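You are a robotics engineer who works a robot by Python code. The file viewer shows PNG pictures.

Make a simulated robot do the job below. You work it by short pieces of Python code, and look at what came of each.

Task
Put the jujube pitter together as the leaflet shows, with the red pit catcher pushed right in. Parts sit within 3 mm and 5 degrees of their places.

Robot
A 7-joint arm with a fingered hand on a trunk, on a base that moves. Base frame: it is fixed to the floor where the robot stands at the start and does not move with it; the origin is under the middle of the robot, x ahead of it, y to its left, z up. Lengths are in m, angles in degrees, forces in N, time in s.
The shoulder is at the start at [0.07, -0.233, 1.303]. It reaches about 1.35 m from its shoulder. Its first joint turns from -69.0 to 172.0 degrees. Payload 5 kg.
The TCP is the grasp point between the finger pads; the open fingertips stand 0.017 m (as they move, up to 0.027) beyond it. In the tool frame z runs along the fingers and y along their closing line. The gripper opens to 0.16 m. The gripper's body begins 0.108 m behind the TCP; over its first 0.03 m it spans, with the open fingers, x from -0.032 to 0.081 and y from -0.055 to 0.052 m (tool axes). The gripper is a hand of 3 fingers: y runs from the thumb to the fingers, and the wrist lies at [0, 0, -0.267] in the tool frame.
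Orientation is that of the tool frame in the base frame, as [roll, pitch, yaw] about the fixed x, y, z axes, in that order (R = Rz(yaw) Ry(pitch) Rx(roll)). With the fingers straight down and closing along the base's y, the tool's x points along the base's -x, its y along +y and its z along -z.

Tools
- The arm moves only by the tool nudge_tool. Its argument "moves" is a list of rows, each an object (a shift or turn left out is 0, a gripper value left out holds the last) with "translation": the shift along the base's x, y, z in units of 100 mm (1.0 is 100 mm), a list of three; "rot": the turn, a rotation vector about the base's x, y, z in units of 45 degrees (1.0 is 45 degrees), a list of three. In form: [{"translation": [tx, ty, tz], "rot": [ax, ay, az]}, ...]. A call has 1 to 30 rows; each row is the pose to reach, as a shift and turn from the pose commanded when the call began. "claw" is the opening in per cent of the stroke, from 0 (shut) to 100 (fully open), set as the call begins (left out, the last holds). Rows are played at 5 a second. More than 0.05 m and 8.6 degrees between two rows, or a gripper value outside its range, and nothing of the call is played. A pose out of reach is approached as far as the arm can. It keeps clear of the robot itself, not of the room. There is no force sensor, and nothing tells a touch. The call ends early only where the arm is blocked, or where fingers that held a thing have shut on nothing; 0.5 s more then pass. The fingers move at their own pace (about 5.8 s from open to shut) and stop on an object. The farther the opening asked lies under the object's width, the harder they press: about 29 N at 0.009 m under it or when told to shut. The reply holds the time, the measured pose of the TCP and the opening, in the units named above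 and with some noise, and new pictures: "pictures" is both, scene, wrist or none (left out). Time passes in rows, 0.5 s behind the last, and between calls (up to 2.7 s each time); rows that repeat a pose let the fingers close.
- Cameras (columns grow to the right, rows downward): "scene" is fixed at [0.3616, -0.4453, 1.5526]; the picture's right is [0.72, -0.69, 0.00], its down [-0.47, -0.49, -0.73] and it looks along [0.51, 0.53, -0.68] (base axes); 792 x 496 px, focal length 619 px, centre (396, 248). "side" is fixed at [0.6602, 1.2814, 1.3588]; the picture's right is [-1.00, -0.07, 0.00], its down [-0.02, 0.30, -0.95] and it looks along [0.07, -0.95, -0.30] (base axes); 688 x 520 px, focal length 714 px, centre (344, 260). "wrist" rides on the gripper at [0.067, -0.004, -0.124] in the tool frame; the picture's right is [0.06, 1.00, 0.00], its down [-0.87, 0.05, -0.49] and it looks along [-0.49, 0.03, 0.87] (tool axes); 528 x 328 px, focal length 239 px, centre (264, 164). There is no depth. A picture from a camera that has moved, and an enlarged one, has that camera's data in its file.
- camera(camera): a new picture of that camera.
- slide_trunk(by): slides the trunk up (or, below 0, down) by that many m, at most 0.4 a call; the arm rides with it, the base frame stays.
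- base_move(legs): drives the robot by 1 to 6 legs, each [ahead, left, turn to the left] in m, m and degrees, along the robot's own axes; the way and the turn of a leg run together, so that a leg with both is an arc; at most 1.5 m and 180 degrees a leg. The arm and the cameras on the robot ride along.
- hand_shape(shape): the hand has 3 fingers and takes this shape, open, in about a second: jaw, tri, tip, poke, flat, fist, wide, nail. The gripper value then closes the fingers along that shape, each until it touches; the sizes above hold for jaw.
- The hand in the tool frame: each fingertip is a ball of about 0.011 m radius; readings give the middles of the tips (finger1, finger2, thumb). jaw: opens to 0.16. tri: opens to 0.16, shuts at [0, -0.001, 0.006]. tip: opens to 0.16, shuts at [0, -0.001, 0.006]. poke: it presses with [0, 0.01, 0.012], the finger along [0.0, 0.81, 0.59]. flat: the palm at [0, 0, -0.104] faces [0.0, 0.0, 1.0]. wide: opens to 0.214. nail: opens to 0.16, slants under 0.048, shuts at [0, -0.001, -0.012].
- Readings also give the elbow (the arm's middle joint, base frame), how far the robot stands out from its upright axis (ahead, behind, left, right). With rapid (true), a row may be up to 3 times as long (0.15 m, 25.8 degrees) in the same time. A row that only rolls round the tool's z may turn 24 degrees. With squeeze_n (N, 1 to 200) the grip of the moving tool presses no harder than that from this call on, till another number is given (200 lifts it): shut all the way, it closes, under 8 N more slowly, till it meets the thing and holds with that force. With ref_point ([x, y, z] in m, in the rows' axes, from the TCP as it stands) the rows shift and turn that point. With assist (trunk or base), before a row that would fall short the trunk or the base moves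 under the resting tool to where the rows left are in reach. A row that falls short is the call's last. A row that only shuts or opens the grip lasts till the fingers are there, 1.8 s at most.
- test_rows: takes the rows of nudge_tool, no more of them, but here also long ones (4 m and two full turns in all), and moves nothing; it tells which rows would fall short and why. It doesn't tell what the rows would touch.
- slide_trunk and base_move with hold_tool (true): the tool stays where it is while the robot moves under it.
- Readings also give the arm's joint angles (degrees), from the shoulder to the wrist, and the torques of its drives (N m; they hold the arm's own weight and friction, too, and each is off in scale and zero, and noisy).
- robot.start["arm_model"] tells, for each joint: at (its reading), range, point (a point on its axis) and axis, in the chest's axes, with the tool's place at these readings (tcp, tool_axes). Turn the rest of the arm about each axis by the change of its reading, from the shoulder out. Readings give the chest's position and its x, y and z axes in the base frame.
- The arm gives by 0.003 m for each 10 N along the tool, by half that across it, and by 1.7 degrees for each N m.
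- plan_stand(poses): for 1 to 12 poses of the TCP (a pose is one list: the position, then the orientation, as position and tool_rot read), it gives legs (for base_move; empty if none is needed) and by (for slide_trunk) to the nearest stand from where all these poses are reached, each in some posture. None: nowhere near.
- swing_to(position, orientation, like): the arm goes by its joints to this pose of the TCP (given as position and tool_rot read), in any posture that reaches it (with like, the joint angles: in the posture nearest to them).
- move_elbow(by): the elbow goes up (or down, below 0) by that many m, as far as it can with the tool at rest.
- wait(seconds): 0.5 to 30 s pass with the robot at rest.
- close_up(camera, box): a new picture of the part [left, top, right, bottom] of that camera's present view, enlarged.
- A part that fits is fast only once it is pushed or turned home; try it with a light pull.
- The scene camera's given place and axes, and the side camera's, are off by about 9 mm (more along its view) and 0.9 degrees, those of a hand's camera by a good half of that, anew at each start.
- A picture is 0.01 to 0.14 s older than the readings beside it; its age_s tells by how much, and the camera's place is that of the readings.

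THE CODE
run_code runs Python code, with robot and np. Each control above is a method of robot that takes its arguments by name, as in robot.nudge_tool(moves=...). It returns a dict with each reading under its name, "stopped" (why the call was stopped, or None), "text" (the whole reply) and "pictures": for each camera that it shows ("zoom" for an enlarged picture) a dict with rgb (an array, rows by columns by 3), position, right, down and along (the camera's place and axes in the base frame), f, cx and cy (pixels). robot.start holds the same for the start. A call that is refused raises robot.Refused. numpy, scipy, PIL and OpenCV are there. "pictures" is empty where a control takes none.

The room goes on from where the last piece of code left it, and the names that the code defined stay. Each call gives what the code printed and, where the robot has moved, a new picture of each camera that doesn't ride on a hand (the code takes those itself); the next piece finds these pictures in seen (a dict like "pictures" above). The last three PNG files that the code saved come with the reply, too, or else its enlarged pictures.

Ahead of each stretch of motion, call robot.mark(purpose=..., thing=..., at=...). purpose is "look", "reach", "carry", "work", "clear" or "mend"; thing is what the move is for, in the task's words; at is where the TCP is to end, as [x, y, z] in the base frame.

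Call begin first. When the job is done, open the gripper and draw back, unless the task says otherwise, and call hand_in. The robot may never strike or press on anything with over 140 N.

Request:
begin()

```text
The code runs in /workdir/runs/start0.
t: 0.0
position: [0.6534, 0.2345, 1.1261]
tool_rot: [180.0, 0.0, 180.0]
width: 0.1599
shape: jaw
fingertips: [[0.0149, 0.0896, 0.0076], [-0.0144, 0.0893, 0.007], [0.0005, -0.0917, 0.0043]]
joint angles: [117.3, -0.9, -101.0, 94.7, -76.3, 26.0, 96.1]
joint torques: [41.43, 10.86, 18.53, -12.15, -0.36, 0.11, 0.34]
elbow: [0.5729, -0.1889, 1.5547]
trunk travel left (down, up): [-0.693, 0.247]
robot x, y, heading: [0.0001, 0.001, 0.1]
stands out: [0.708, 0.28, 0.336, 0.305]
chest position: [0.0071, -0.0006, 1.3027]
chest axes: [[1.0, 0.0, -0.0047], [0.0, 1.0, 0.0009], [0.0047, -0.0009, 1.0]]
at 0 s; pictures: scene, side
```

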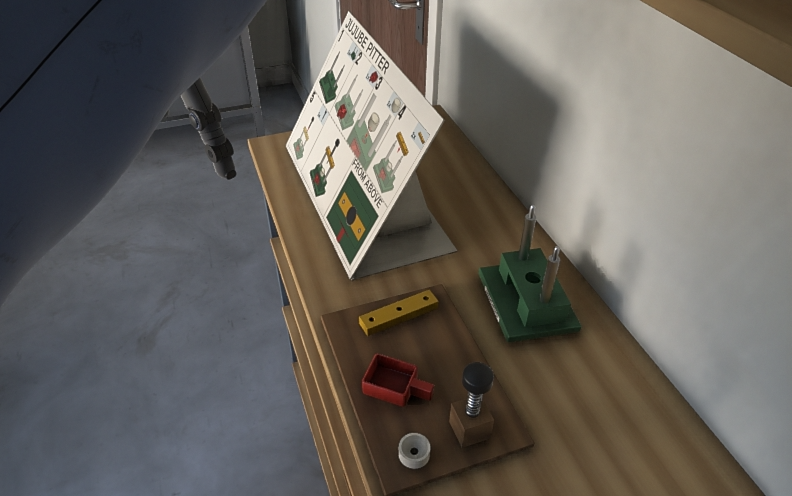

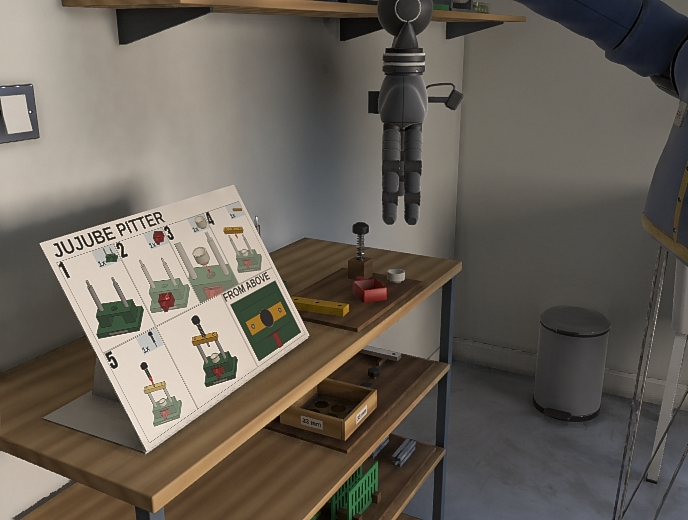

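```python
from PIL import Image
import json
def sv(p,name,scale=1):
    im=Image.fromarray(np.asarray(p['rgb']).astype(np.uint8))
    if scale!=1: im=im.resize((int(im.width*scale),int(im.height*scale)),Image.LANCZOS)
    im.save(name)
print(robot.start.keys())
print(robot.start['arm_model'])
print(robot.start['text'])
Z={}
def zoom(cam,box,name):
    r=robot.close_up(camera=cam,box=box)
    p=r['pictures']['zoom']; Z[name]=p; sv(p,name+'.png'); print(name,p['rgb'].shape,p['f'],p['cx'],p['cy'])
    return p
zoom('side',[40,200,200,350],'l1')
zoom('side',[140,180,300,330],'l2')
zoom('side',[90,300,260,450],'l3')
```

```text
dict_keys(['stopped', 'text', 't', 'position', 'tool_rot', 'width', 'shape', 'fingertips', 'joint angles', 'joint torques', 'elbow', 'trunk travel left (down, up)', 'robot x, y, heading', 'stands out', 'chest position', 'chest axes', 'pictures', 'arm_model'])
{'at': [117.26, -0.91, -100.97, 94.72, -76.31, 26.03, 96.14], 'range': [[-66.0, 170.0], [-23.0, 147.0], [-147.0, 147.0], [2.0, 144.0], [-84.0, 84.0], [-115.0, 115.0], [-172.0, 172.0]], 'point': [[0.0639, -0.1441, 0.001], [0.0639, -0.2321, 0.001], [0.2133, -0.2293, 0.0789], [0.5647, -0.186, 0.2539], [0.5987, 0.232, 0.1798], [0.6405, 0.2363, 0.0955], [0.6409, 0.2362, 0.0405]], 'axis': [[0.0, -1.0, 0.0009], [0.4621, -0.0008, -0.8868], [0.8867, 0.0162, 0.462], [-0.4563, 0.191, 0.8691], [0.8898, 0.0968, 0.4459], [-0.107, 0.9943, -0.0024], [0.0082, -0.0015, -1.0]], 'slides': [False, False, False, False, False, False, False], 'tcp': [0.6427, 0.2359, -0.1712], 'tool_axes': [[-1.0, -0.0001, -0.0082], [-0.0001, 1.0, -0.0015], [0.0082, -0.0015, -1.0]]}
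t: 0.0
position: [0.6534, 0.2345, 1.1261]
tool_rot: [180.0, 0.0, 180.0]
width: 0.1599
shape: jaw
fingertips: [[0.0149, 0.0896, 0.0076], [-0.0144, 0.0893, 0.007], [0.0005, -0.0917, 0.0043]]
joint angles: [117.3, -0.9, -101.0, 94.7, -76.3, 26.0, 96.1]
joint torques: [41.43, 10.86, 18.53, -12.15, -0.36, 0.11, 0.34]
elbow: [0.5729, -0.1889, 1.5547]
trunk travel left (down, up): [-0.693, 0.247]
robot x, y, heading: [0.0001, 0.001, 0.1]
stands out: [0.708, 0.28, 0.336, 0.305]
chest position: [0.0071, -0.0006, 1.3027]
chest axes: [[1.0, 0.0, -0.0047], [0.0, 1.0, 0.0009], [0.0047, -0.0009, 1.0]]
l1 (520, 688, 3) 2476.4 1120.5 208.0
l2 (520, 688, 3) 2476.4 773.9 277.3
l3 (520, 688, 3) 2476.4 929.9 -138.7
at 0 s; pictures: l1.png, l2.png, l3.png
```

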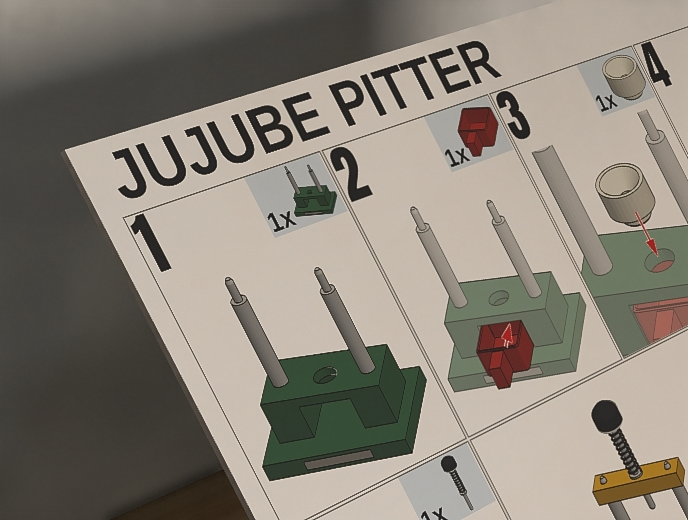

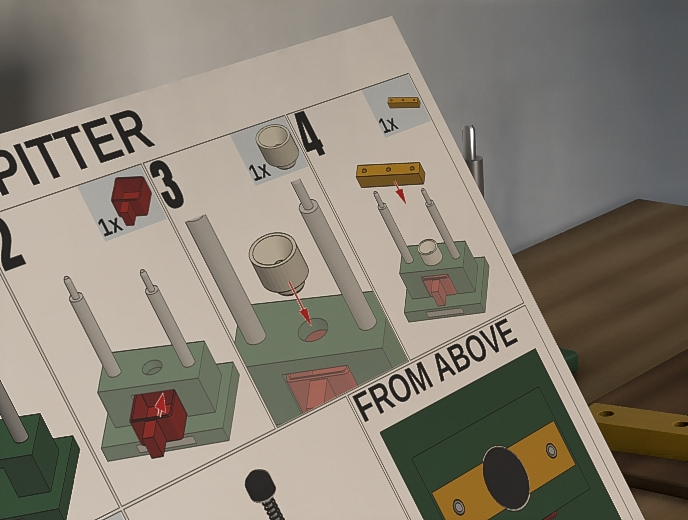

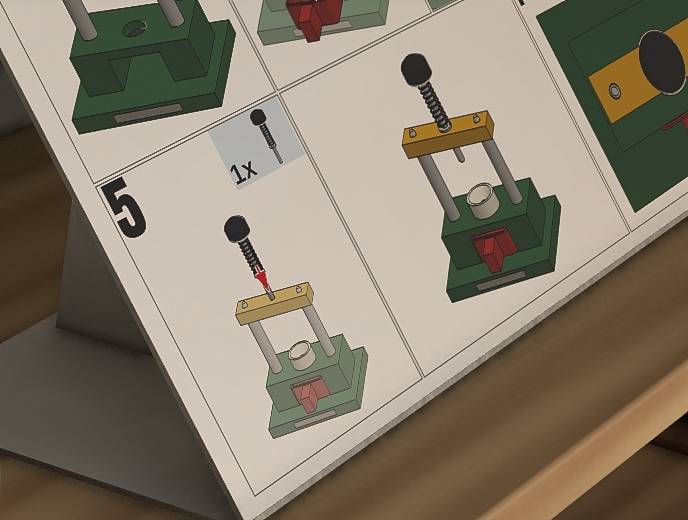

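```python
zoom('side',[205,270,320,370],'l4')
zoom('side',[165,305,265,395],'l5')
zoom('side',[130,220,230,330],'l6')
```

```text
l4 (520, 688, 3) 3714.6 767.8 -52.0
l5 (520, 688, 3) 4127.3 1089.3 -260.0
l6 (520, 688, 3) 3376.9 1119.3 189.1
at 0 s; pictures: l4.png, l5.png, l6.png
```

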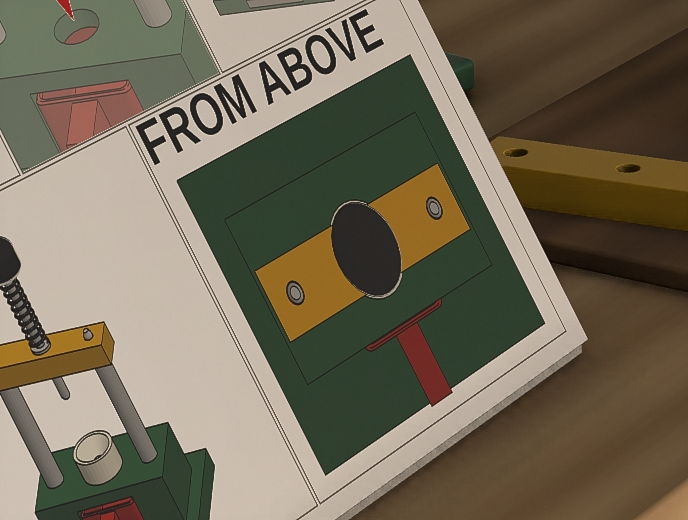

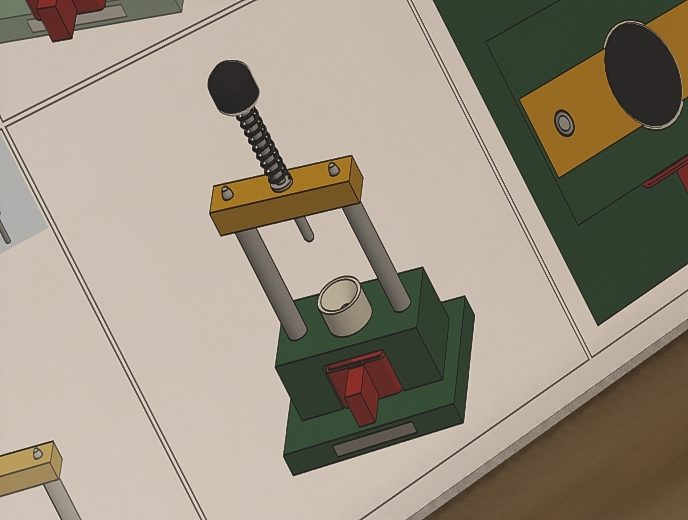

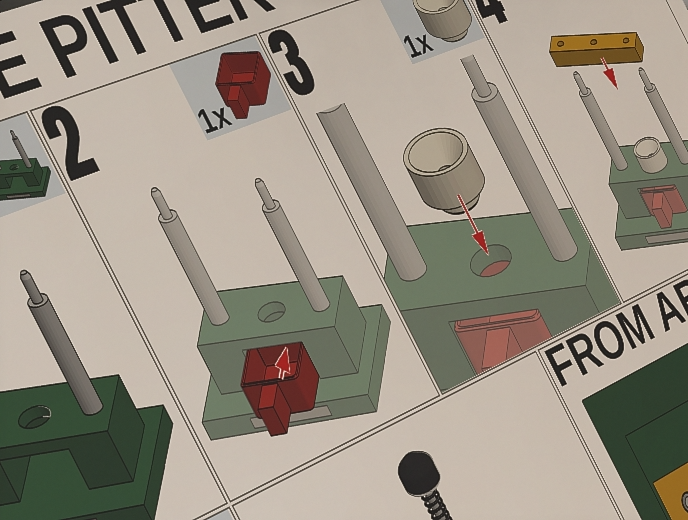

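```python
zoom('scene',[440,195,640,350],'s_base')
zoom('scene',[335,275,467,357],'s_bar')
zoom('scene',[335,340,467,422],'s_red')
```

```text
s_base (496, 792, 3) 1982.1 -64.8 169.6
s_bar (496, 792, 3) 3716.5 366.0 -160.0
s_red (496, 792, 3) 3716.5 366.0 -550.0
at 0 s; pictures: s_base.png, s_bar.png, s_red.png
```

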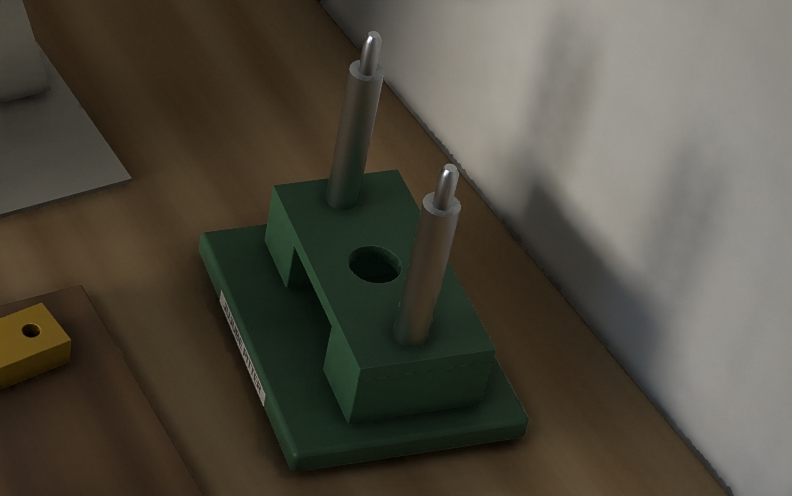

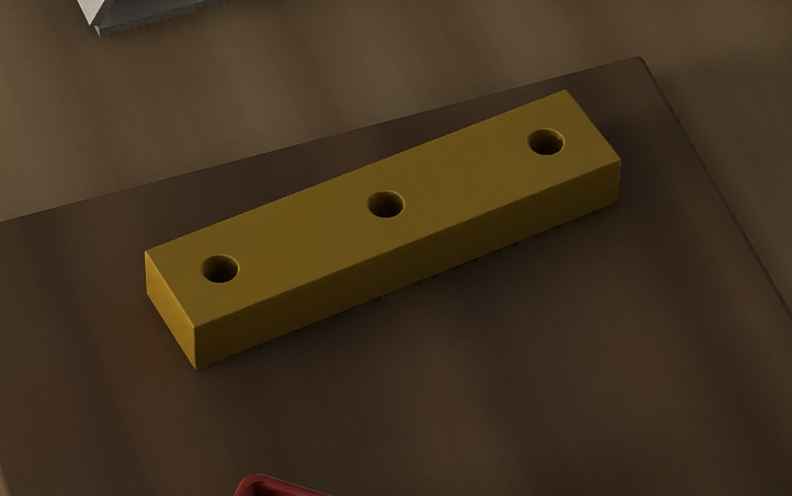

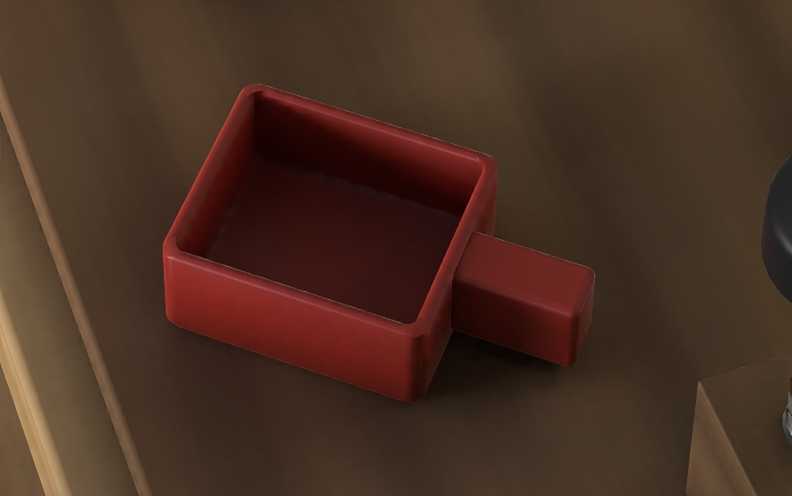

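```python
zoom('scene',[370,355,540,480],'s_cup')
zoom('side',[310,215,425,302],'d_pl')
zoom('side',[285,255,400,342],'d_bar')
```

```text
s_cup (496, 792, 3) 2457.9 161.9 -424.6
d_pl (520, 688, 3) 4269.6 203.5 269.0
d_bar (520, 688, 3) 4269.6 353.0 29.9
at 0 s; pictures: s_cup.png, d_pl.png, d_bar.png
```

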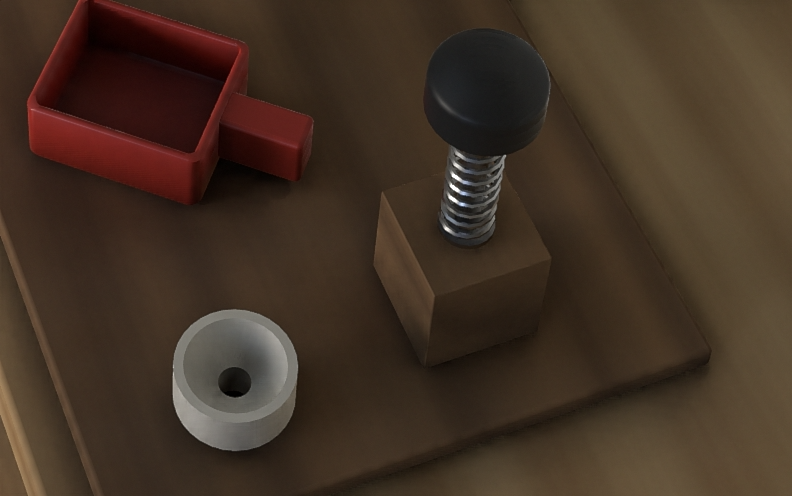

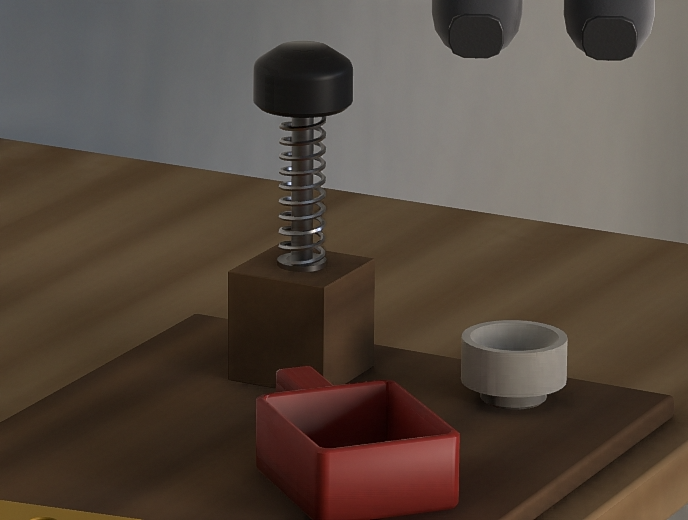

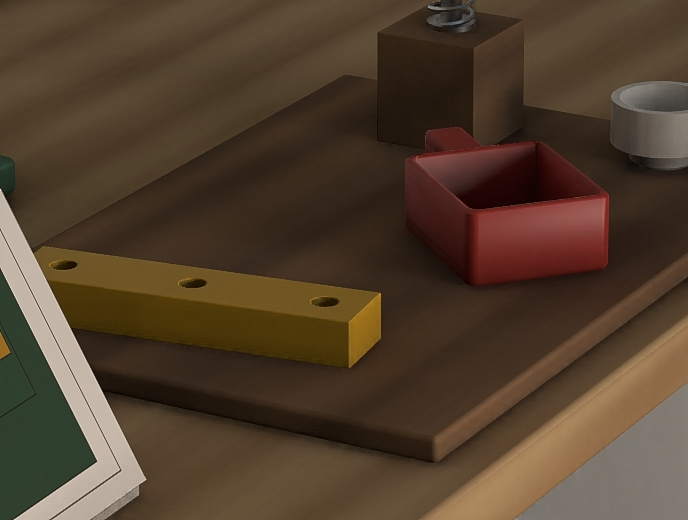

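```python
r=robot.camera(camera='wrist'); W0=r['pictures']['wrist']; sv(W0,'w0.png',2)
print({k:v for k,v in W0.items() if k!='rgb'}); print(r['text'])
S0=robot.camera(camera='scene')['pictures']['scene']; D0=robot.camera(camera='side')['pictures']['side']
sv(S0,'s0.png',2); sv(D0,'d0.png',2)
print({k:v for k,v in S0.items() if k!='rgb'});print({k:v for k,v in D0.items() if k!='rgb'})
```

```text
{'position': array([0.5862, 0.2291, 1.2501]), 'right': array([-6.270e-02,  9.981e-01, -6.000e-04]), 'down': array([0.8691, 0.0549, 0.4915]), 'along': array([ 0.4907,  0.0303, -0.8709]), 'f': 239.2, 'cx': 264.0, 'cy': 164.0, 'age_s': 0.116}
taken
{'position': array([ 0.3616, -0.4453,  1.5526]), 'right': array([ 0.7218, -0.6921,  0.    ]), 'down': array([-0.4718, -0.4921, -0.7316]), 'along': array([ 0.5064,  0.5281, -0.6817]), 'f': 619.4, 'cx': 396.0, 'cy': 248.0, 'age_s': 0.109}
{'position': array([0.6602, 1.2814, 1.3588]), 'right': array([-0.9973, -0.0734,  0.    ]), 'down': array([-0.0219,  0.2976, -0.9544]), 'along': array([ 0.0701, -0.9519, -0.2984]), 'f': 714.3, 'cx': 344.0, 'cy': 260.0, 'age_s': 0.096}
at 0 s; pictures: w0.png, s0.png, d0.png
```

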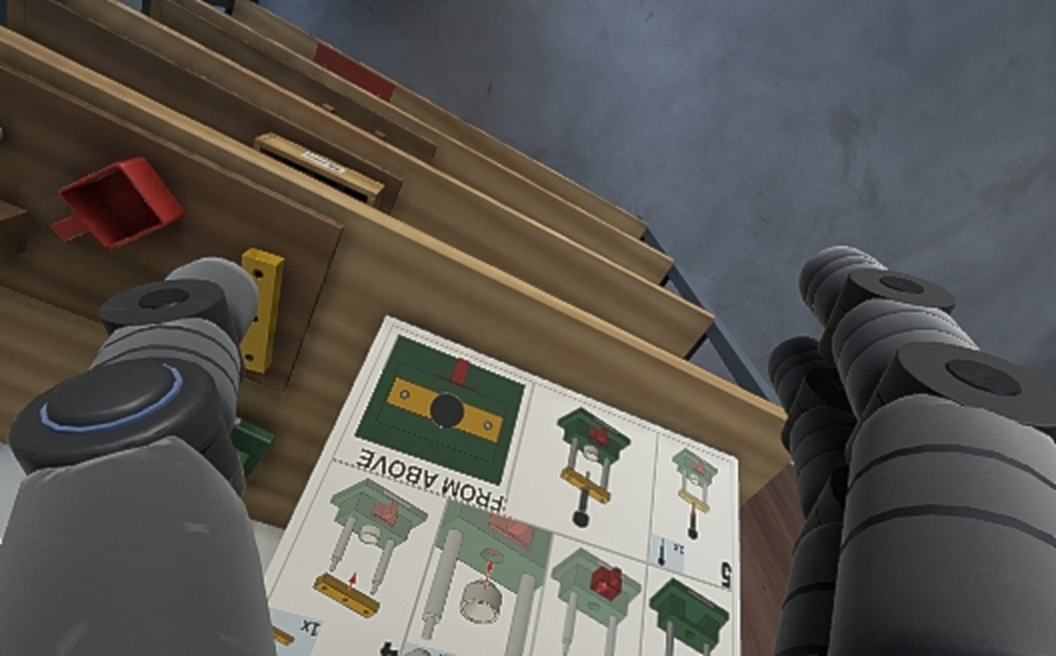

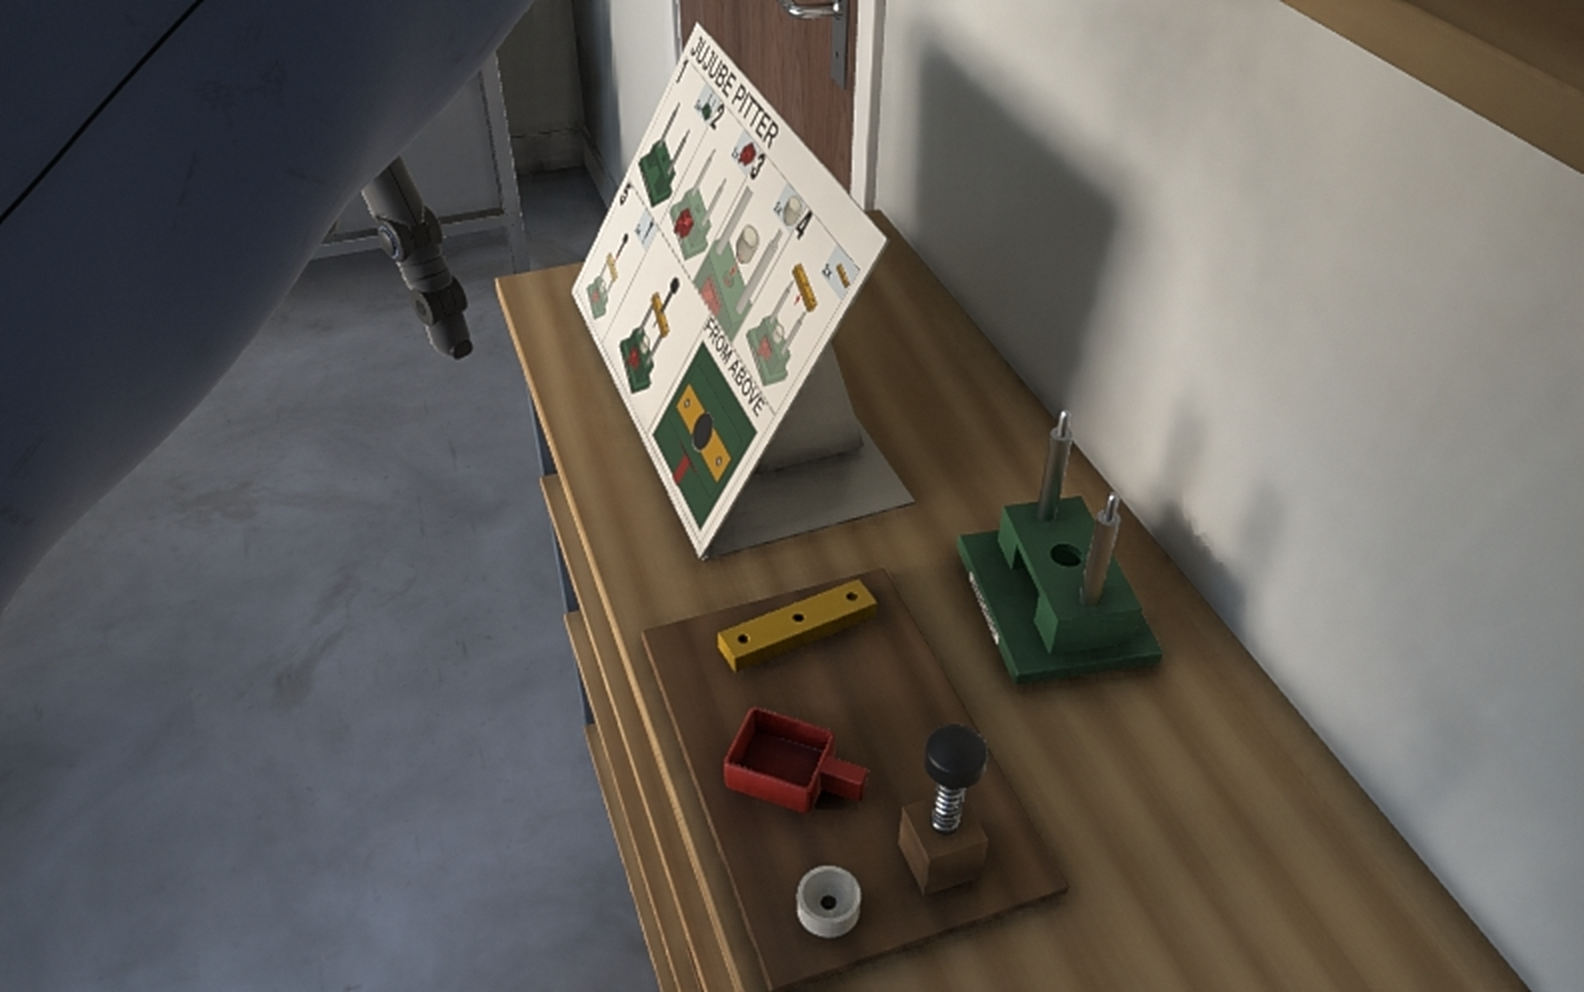

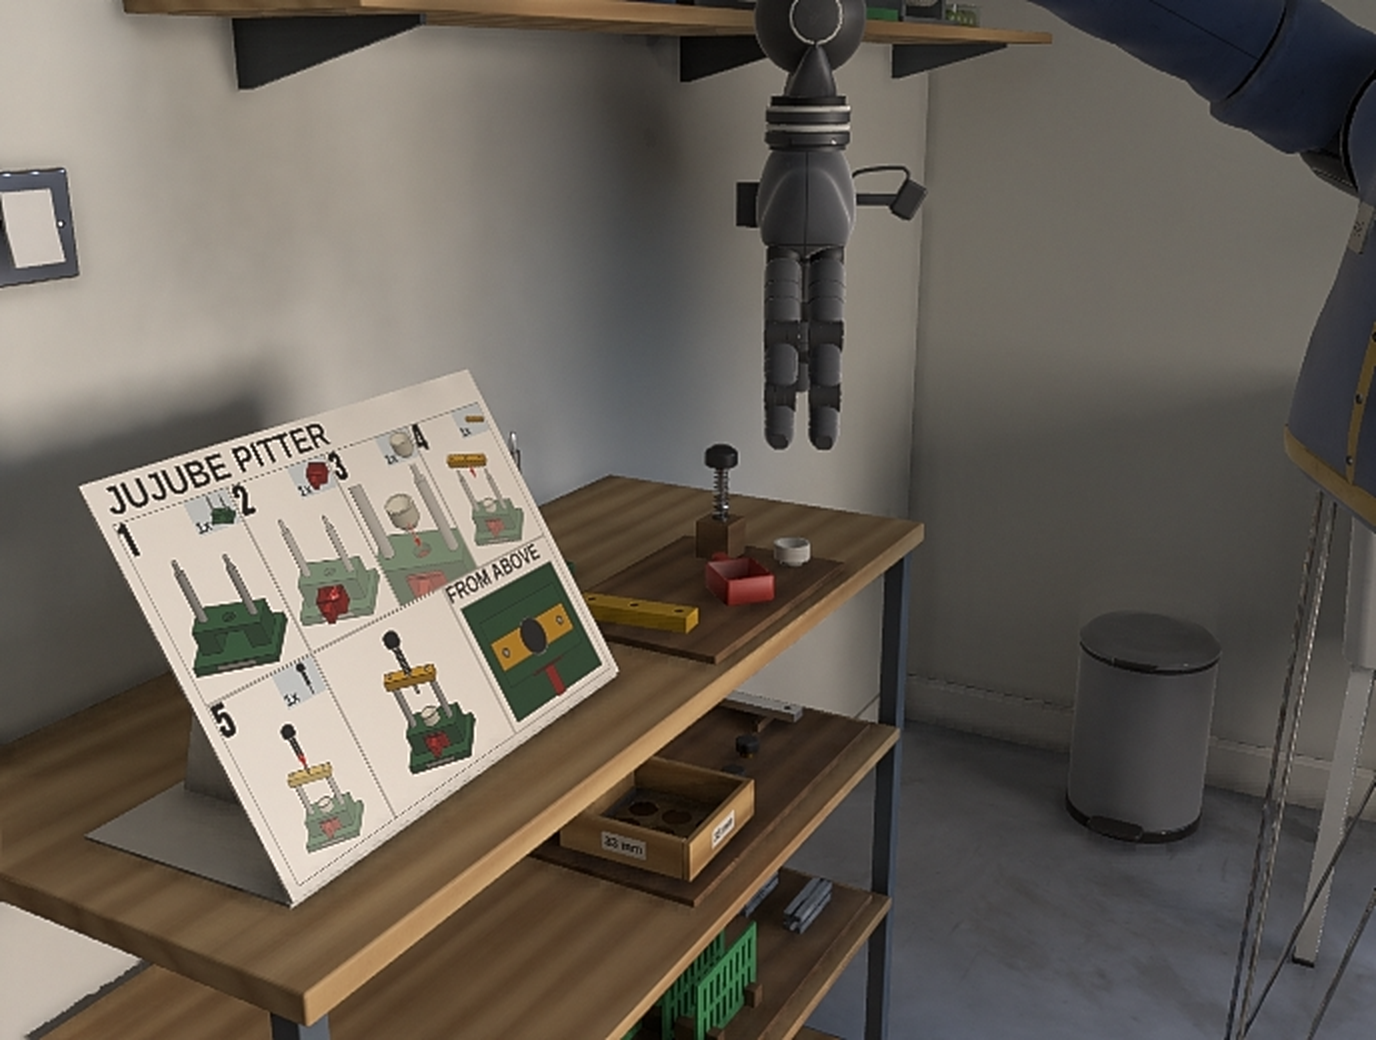

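```python
zoom('wrist',[0,60,110,130],'w_red')
zoom('wrist',[90,105,240,200],'w_bar')
zoom('wrist',[300,150,420,260],'w_corner')
```

```text
w_red (328, 528, 3) 1121.0 1237.0 487.3
w_bar (328, 528, 3) 826.0 605.8 203.7
w_corner (328, 528, 3) 713.4 -22.3 41.7
at 0 s; pictures: w_red.png, w_bar.png, w_corner.png
```

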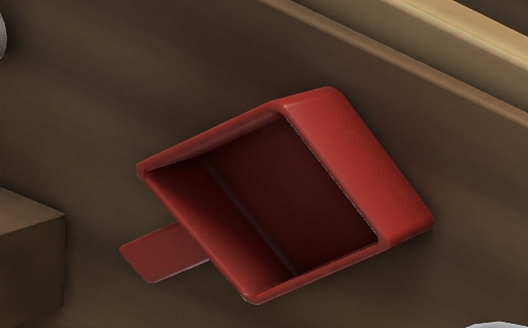

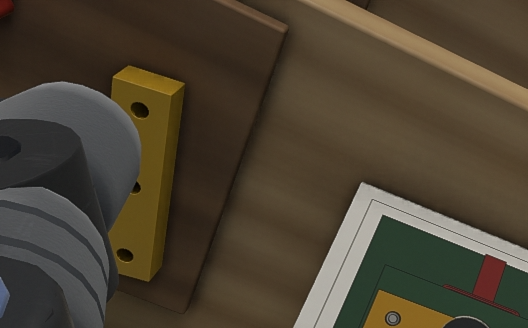

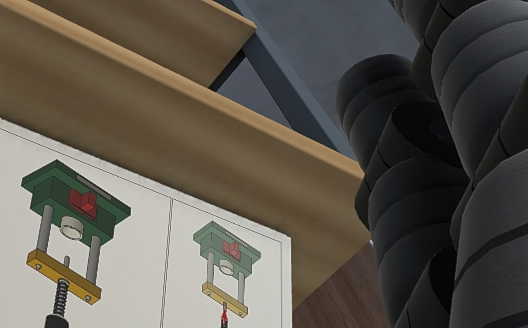

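```python
zoom('scene',[175,105,307,187],'s_thumb')
zoom('scene',[300,0,480,130],'s_ltop')
zoom('side',[350,150,465,237],'d_fing')
```

```text
s_thumb (496, 792, 3) 3716.5 1326.0 860.0
s_ltop (496, 792, 3) 2363.3 418.9 946.2
d_fing (520, 688, 3) 4269.6 -35.5 657.5
at 0 s; pictures: s_thumb.png, s_ltop.png, d_fing.png
```

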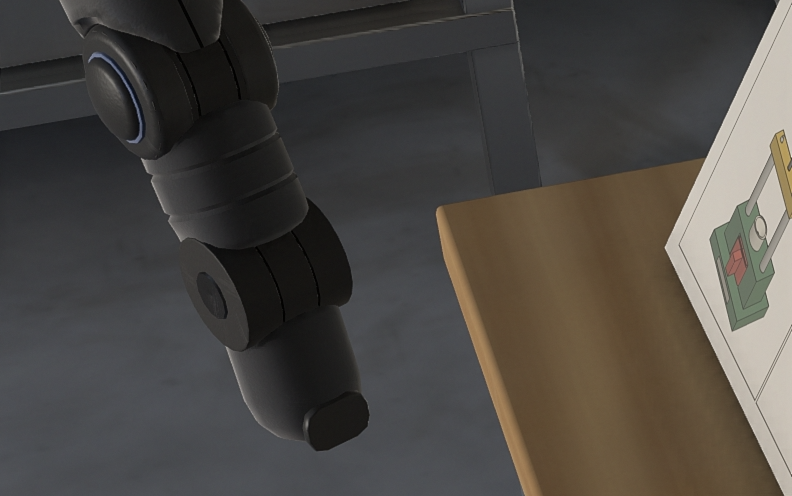

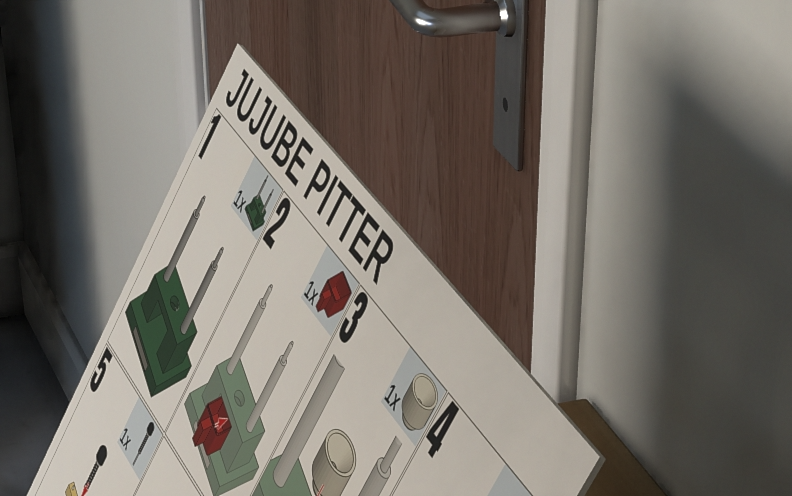

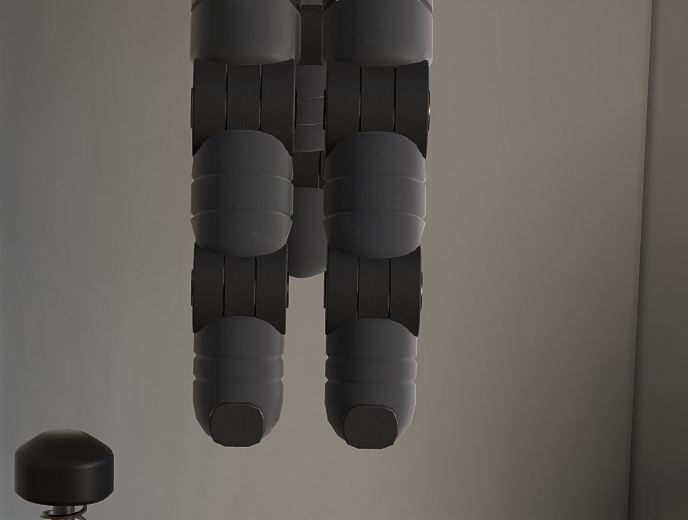

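```python
from scipy.spatial.transform import Rotation as Rot
from scipy.optimize import least_squares
np.set_printoptions(precision=4,suppress=True,linewidth=150)
Z['S0']=S0;Z['D0']=D0;Z['W0']=W0
CAM={}
for k in Z:
    CAM[k]='scene' if k[0] in 'sS' else ('wrist' if k[0] in 'wW' else 'side')
def zoom(cam,box,name,scale=1):
    r=robot.close_up(camera=cam,box=box)
    p=r['pictures']['zoom']; Z[name]=p; CAM[name]=cam; sv(p,name+'.png',scale); print(name,p['rgb'].shape,p['f'],p['cx'],p['cy'])
    return p
CORR={'scene':np.zeros(6),'side':np.zeros(6),'wrist':np.zeros(6)}
def campose(name,corr=None):
    p=Z[name]; c=(corr or CORR)[CAM[name]]
    R=np.array([p['right'],p['down'],p['along']]).T
    u,_,vt=np.linalg.svd(R); R=u@vt
    return np.array(p['position'])+R@c[:3], R@Rot.from_rotvec(c[3:]).as_matrix()
def proj(name,X,corr=None):
    o,R=campose(name,corr); p=Z[name]; q=(np.asarray(X)-o)@R
    return np.stack([p['cx']+p['f']*q[...,0]/q[...,2],p['cy']+p['f']*q[...,1]/q[...,2]],-1)
def ray(name,u,v,corr=None):
    o,R=campose(name,corr); p=Z[name]; d=R@np.array([(u-p['cx'])/p['f'],(v-p['cy'])/p['f'],1]); return o,d/np.linalg.norm(d)
def onz(name,u,v,z):
    o,d=ray(name,u,v); return o+d*(z-o[2])/d[2]
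def tri(obs,corr=None):
    A=np.zeros((3,3));b=np.zeros(3);L=[]
    for n,u,v in obs:
        o,d=ray(n,u,v,corr);P=np.eye(3)-np.outer(d,d);A+=P;b+=P@o;L.append((o,P))
    X=np.linalg.solve(A,b); return X,np.array([np.linalg.norm(P@(X-o)) for o,P in L])
OBS={
'H1':[('s_bar',220,269),('d_bar',324,302),('w_bar',140,110)],
'H2':[('s_bar',385,204),('d_bar',192,283)],
'H3':[('s_bar',546,142),('d_bar',63,265),('w_bar',125,255)],
'b1':[('s_bar',145,252),('d_bar',349,321),('w_bar',172,96)],
'b2':[('s_bar',195,327),('d_bar',381,293),('w_bar',112,77)],
'b1b':[('s_bar',147,293),('d_bar',349,367),('w_bar',185,84)],
'b2b':[('s_bar',196,369),('d_bar',381,337),('w_bar',129,66)],
'b3':[('s_bar',567,90),('w_bar',149,281)],
'b4':[('s_bar',621,160),('d_bar',46,247)],
'k1':[('s_cup',383,193),('d_pl',324,287),('w_red',65,214)],
'k2':[('s_cup',436,296),('d_pl',375,259)],
'LTL':[('s_ltop',238,44),('l1',65,150)],
'LTR':[('s_ltop',600,457),('l2',392,16)],
'LBL':[('s_thumb',665,248),('w_corner',290,238),('D0',146,451)],
'LBR':[('w_bar',362,182),('l4',588,342),('S0',351,278)],
'pinL':[('s_base',374,33),('l2',470,126)],
}
for k,o in OBS.items(): print(k,*tri(o))
zoom('scene',[300,215,432,297],'s_lbr')
zoom('side',[95,420,210,507],'d_lbl')
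zoom('side',[215,195,330,282],'d_pin')
```

```text
H1 [0.7575 0.0059 0.8638] [0.0132 0.0069 0.0063]
H2 [ 0.7985 -0.0067  0.8626] [0.0103 0.0103]
H3 [ 0.8451 -0.0194  0.8645] [0.0136 0.0071 0.0065]
b1 [0.7483 0.023  0.8638] [0.0136 0.0069 0.0068]
b2 [ 0.7403 -0.0039  0.864 ] [0.0128 0.0063 0.0065]
b1b [0.7482 0.0228 0.8483] [0.0136 0.007  0.0067]
b2b [ 0.7402 -0.0037  0.8485] [0.013  0.0066 0.0066]
b3 [ 0.8584 -0.0098  0.8632] [0.0101 0.0101]
b4 [ 0.8511 -0.0367  0.8623] [0.0098 0.0098]
k1 [ 0.719  -0.1732  0.8813] [0.0078 0.0159 0.0139]
k2 [ 0.7009 -0.2185  0.8907] [0.0072 0.0072]
LTL [1.0997 0.4454 1.0983] [0.0137 0.0137]
LTR [0.9393 0.0543 1.1012] [0.0103 0.0103]
LBL [0.9645 0.4951 0.8417] [0.0201 0.0085 0.0118]
LBR [0.803  0.1075 0.8433] [0.0062 0.0068 0.0129]
pinL [ 0.9436 -0.1019  1.018 ] [0.0065 0.0065]
s_lbr (496, 792, 3) 3716.5 576.0 200.0
d_lbl (520, 688, 3) 4269.6 1488.6 -956.3
d_pin (520, 688, 3) 4269.6 771.4 388.5
at 0 s; pictures: s_lbr.png, d_lbl.png, d_pin.png
```

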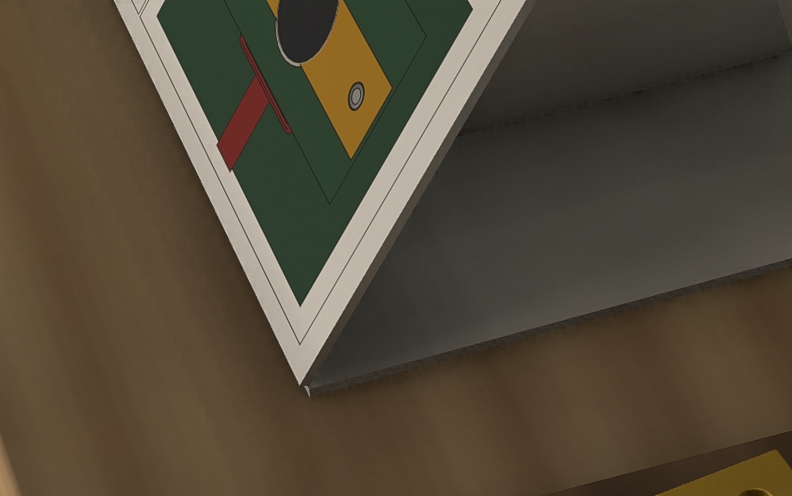

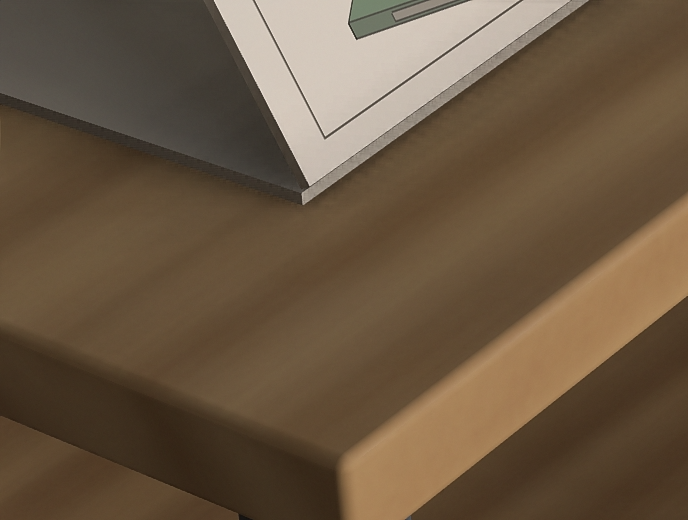

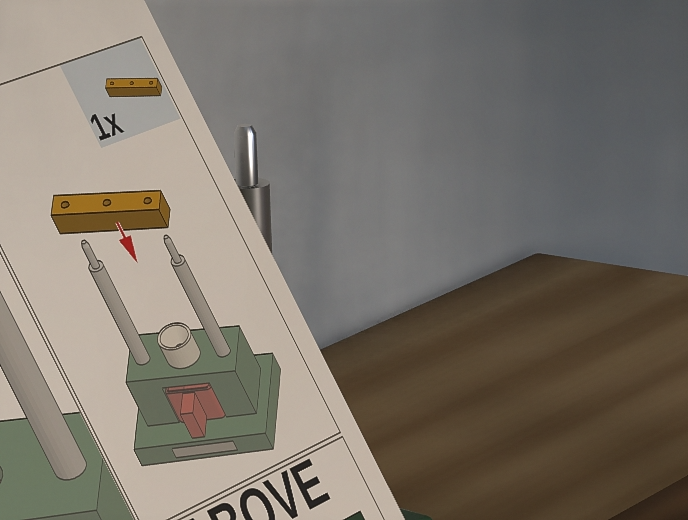

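```python
OBS['LBL']=[('s_thumb',665,248),('w_corner',290,238),('d_lbl',309,187)]
OBS['LBR']=[('w_bar',362,182),('l4',588,342),('s_lbr',300,385)]
OBS['G1']=[('s_lbr',300,306),('l4',545,323),('w_bar',383,215)]
OBS['G2']=[('s_lbr',157,17),('l4',325,474)]
OBS['G3']=[('s_lbr',473,9),('l4',411,55)]
OBS['G4']=[('s_lbr',356,96),('l4',434,208),('w_bar',393,318)]
OBS['F1']=[('s_thumb',679,245),('w_corner',281,242),('d_lbl',325,137)]
OBS.pop('pinL'); OBS['pinR']=[('s_base',451,166),('d_pin',246,127)]
OBS['k1']=[('s_cup',383,193),('d_pl',324,287),('w_red',65,214)]
def Rtool(rpy): return Rot.from_euler('xyz',rpy,degrees=True).as_matrix()
st=robot.start; P0=np.array(st['position']);R0=Rtool(st['tool_rot'])
tips=[P0+R0@np.array(t) for t in st['fingertips']]
KNOWN=[(tips[0],('d_fing',371,402),0.002),(tips[1],('d_fing',238,400),0.002),(tips[2],('s_thumb',305,388),0.002)]
LEVEL=[['H1','H2','H3','b1','b2','b3','b4'],['b1b','b2b'],['LTL','LTR'],['LBL','LBR'],['k1','k2'],['G1','G2']]
VERT=[('b1','b1b'),('b2','b2b')]
def BA(extra=None,verbose=True):
    names=list(OBS); X0=np.array([tri(OBS[k])[0] for k in names])
    def unpack(x): return {'scene':x[:6],'side':x[6:12],'wrist':x[12:18]},dict(zip(names,x[18:].reshape(-1,3)))
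    def res(x):
        c,X=unpack(x); r=[]
        for k in names:
            for n,u,v in OBS[k]: r+=list((proj(n,X[k],c)-[u,v])/(1.2))
        for P,(n,u,v),s in KNOWN:
            d=np.linalg.norm(P-Z[n]['position']); r+=list((proj(n,P,c)-[u,v])*d/Z[n]['f']/s)
        for g in LEVEL:
            z=np.array([X[k][2] for k in g]); r+=list((z-z.mean())/0.0003)
        for a,b in VERT: r+=list((X[a]-X[b])[:2]/0.0003)
        for k,s in (('scene',1),('side',1),('wrist',.55)):
            r+=list(c[k][:3]/(np.array([.005,.005,.008])*s))+list(c[k][3:]/(np.radians(.6)*s))
        if extra: r+=list(extra(c,X))
        return np.array(r)
    x0=np.r_[CORR['scene'],CORR['side'],CORR['wrist'],X0.ravel()]
    s=least_squares(res,x0,loss='soft_l1',f_scale=2,x_scale=0.001)
    c,X=unpack(s.x)
    if verbose:
        for k in c: print(k,c[k][:3]*1000,np.degrees(c[k][3:]))
        for k in names: print(k,X[k],[np.round(proj(n,X[k],c)-[u,v],1).tolist() for n,u,v in OBS[k]])
        for P,(n,u,v),_ in KNOWN: print(n,proj(n,P,c)-[u,v])
        C=np.linalg.inv(s.jac.T@s.jac); print('sd first pt',np.sqrt(np.diag(C))[18:21])
    return c,X
c,X=BA(); CORR.update(c)
```

```text
scene [ 0.2137 -0.8438  2.1018] [0.9267 0.7704 0.3591]
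side [3.6477 0.5603 0.5916] [-0.1073 -0.2181 -0.0031]
wrist [6.8762 2.5784 0.0234] [ 0.1992 -0.3934  0.0114]
H1 [0.7644 0.009  0.8655] [[0.6, -0.0], [0.9, -0.7], [1.6, 0.1]]
H2 [ 0.8084 -0.0039  0.8655] [[0.4, -0.5], [0.7, 0.3]]
H3 [ 0.8524 -0.0176  0.8656] [[1.0, -0.3], [0.7, -0.4], [2.2, -1.2]]
b1 [0.7552 0.0261 0.8655] [[0.6, -0.8], [0.6, 0.4], [0.1, -1.1]]
b2 [ 0.7472 -0.0005  0.8656] [[0.0, 0.9], [-0.1, -1.3], [2.6, -0.3]]
b1b [0.7551 0.0261 0.8501] [[0.7, -0.3], [0.8, -0.3], [0.9, -0.2]]
b2b [ 0.7471 -0.0005  0.8502] [[0.4, 0.4], [0.0, -0.6], [1.4, -0.0]]
b3 [ 0.8694 -0.0087  0.8656] [[0.4, -0.1], [0.6, -1.1]]
b4 [ 0.861  -0.0348  0.8654] [[-0.5, 0.4], [-0.8, -1.0]]
k1 [ 0.7263 -0.1781  0.8902] [[-2.2, -0.8], [0.5, 4.4], [-88.4, 36.7]]
k2 [ 0.71   -0.2147  0.8908] [[-0.4, 1.0], [-1.1, 1.3]]
LTL [1.1115 0.4377 1.1053] [[0.1, -0.3], [0.1, 0.1]]
LTR [0.9477 0.0512 1.1054] [[0.1, -0.2], [0.2, 0.4]]
LBL [0.9735 0.4966 0.8455] [[-0.3, 0.7], [-0.2, 1.1], [-0.1, 0.1]]
LBR [0.81   0.1105 0.8454] [[-0.4, 0.3], [-1.0, -0.7], [-0.8, 0.4]]
G1 [0.8227 0.1238 0.8574] [[-0.2, -0.3], [-0.5, 0.3], [-0.9, -0.9]]
G2 [0.8745 0.2458 0.8573] [[0.4, -0.5], [0.5, 0.3]]
G3 [0.8695 0.1034 0.9458] [[-0.3, 0.4], [-0.5, -0.4]]
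G4 [0.8573 0.1372 0.9034] [[-0.3, -0.9], [-0.5, 0.6], [-1.9, -1.5]]
F1 [0.9728 0.4867 0.8518] [[-0.5, 0.3], [-0.7, 1.8], [0.0, 0.1]]
pinR [ 0.9533 -0.1572  0.9964] [[-0.6, 1.1], [-0.7, -0.7]]
d_fing [-5.7591  5.2756]
d_fing [-0.5184  2.1639]
s_thumb [-10.1818 -11.592 ]
sd first pt [0.0018 0.0028 0.0021]
at 0 s; pictures: none, as the robot has not moved
```

```python
OBS['k1']=[('s_cup',383,193),('d_pl',324,287)]
OBS['k1b']=[('s_cup',374,264),('w_red',65,214)]
VERT.append(('k1','k1b')); LEVEL[1].append('k1b')
c,X=BA(); CORR.update(c)
zoom('scene',[470,198,602,280],'s_b1',2)
zoom('scene',[465,262,597,344],'s_b2',2)
zoom('side',[330,250,445,337],'d_red',2)
```

```text
scene [-0.2302 -2.2552  2.6103] [0.9185 0.7221 0.4742]
side [ 1.3233  1.9855 -2.1173] [-0.0419 -0.1143  0.0459]
wrist [ 1.6747 -0.1662  1.526 ] [-0.1876  0.2884  0.1447]
H1 [0.7643 0.0111 0.866 ] [[0.2, -0.1], [0.6, -0.1], [0.3, 0.4]]
H2 [ 0.8082 -0.0021  0.8661] [[0.4, -0.4], [0.7, 0.6]]
H3 [ 0.8522 -0.0156  0.8661] [[0.5, -0.4], [0.7, 0.5], [0.1, 0.1]]
b1 [0.7551 0.0281 0.8661] [[0.3, -0.8], [0.4, 0.9], [-0.6, -0.8]]
b2 [0.7471 0.0016 0.8662] [[-0.4, 0.7], [-0.6, -0.6], [0.9, -0.2]]
b1b [0.755  0.0282 0.8508] [[0.5, -0.5], [0.5, 0.0], [-0.0, -0.3]]
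b2b [0.747  0.0017 0.8508] [[0.1, -0.0], [-0.4, -0.0], [-0.4, -0.2]]
b3 [ 0.8692 -0.0067  0.866 ] [[-0.2, -0.3], [-0.7, 0.3]]
b4 [ 0.8608 -0.0332  0.8661] [[-0.4, 0.4], [-0.7, -0.6]]
k1 [ 0.7257 -0.1773  0.8922] [[-0.1, -0.9], [0.7, 0.4]]
k2 [ 0.7092 -0.2131  0.8923] [[-0.6, 0.6], [-0.9, -0.3]]
LTL [1.1122 0.4393 1.1058] [[-0.0, -0.2], [0.0, -0.2]]
LTR [0.9477 0.0525 1.1059] [[0.1, -0.1], [0.2, 0.6]]
LBL [0.9742 0.4989 0.8462] [[-0.0, 0.4], [0.2, -0.3], [-0.2, -0.0]]
LBR [0.8099 0.1123 0.846 ] [[0.3, 0.7], [-0.6, -0.9], [-0.6, 0.7]]
G1 [0.8226 0.1255 0.858 ] [[0.1, 0.1], [-0.1, 0.0], [0.2, -0.2]]
G2 [0.8747 0.2479 0.858 ] [[0.4, -0.6], [0.6, 0.3]]
G3 [0.8695 0.1051 0.9464] [[-0.3, 0.4], [-0.5, -0.4]]
G4 [0.8572 0.1387 0.9041] [[0.1, -0.1], [0.2, 0.2], [-0.1, 0.1]]
F1 [0.9735 0.4889 0.8524] [[-0.2, 0.1], [-0.2, 0.4], [-0.0, 0.0]]
pinR [ 0.9527 -0.1559  0.9972] [[-0.4, 0.7], [-0.4, -0.5]]
k1b [ 0.7257 -0.1772  0.8509] [[0.6, 0.8], [0.2, 0.2]]
d_fing [-4.7689  4.3437]
d_fing [0.8418 1.3552]
s_thumb [-6.2997 -3.3928]
sd first pt [0.0018 0.0024 0.002 ]
s_b1 (496, 792, 3) 3716.5 -444.0 302.0
s_b2 (496, 792, 3) 3716.5 -414.0 -82.0
d_red (520, 688, 3) 4269.6 84.0 59.8
at 0 s; pictures: s_b1.png, s_b2.png, d_red.png
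```

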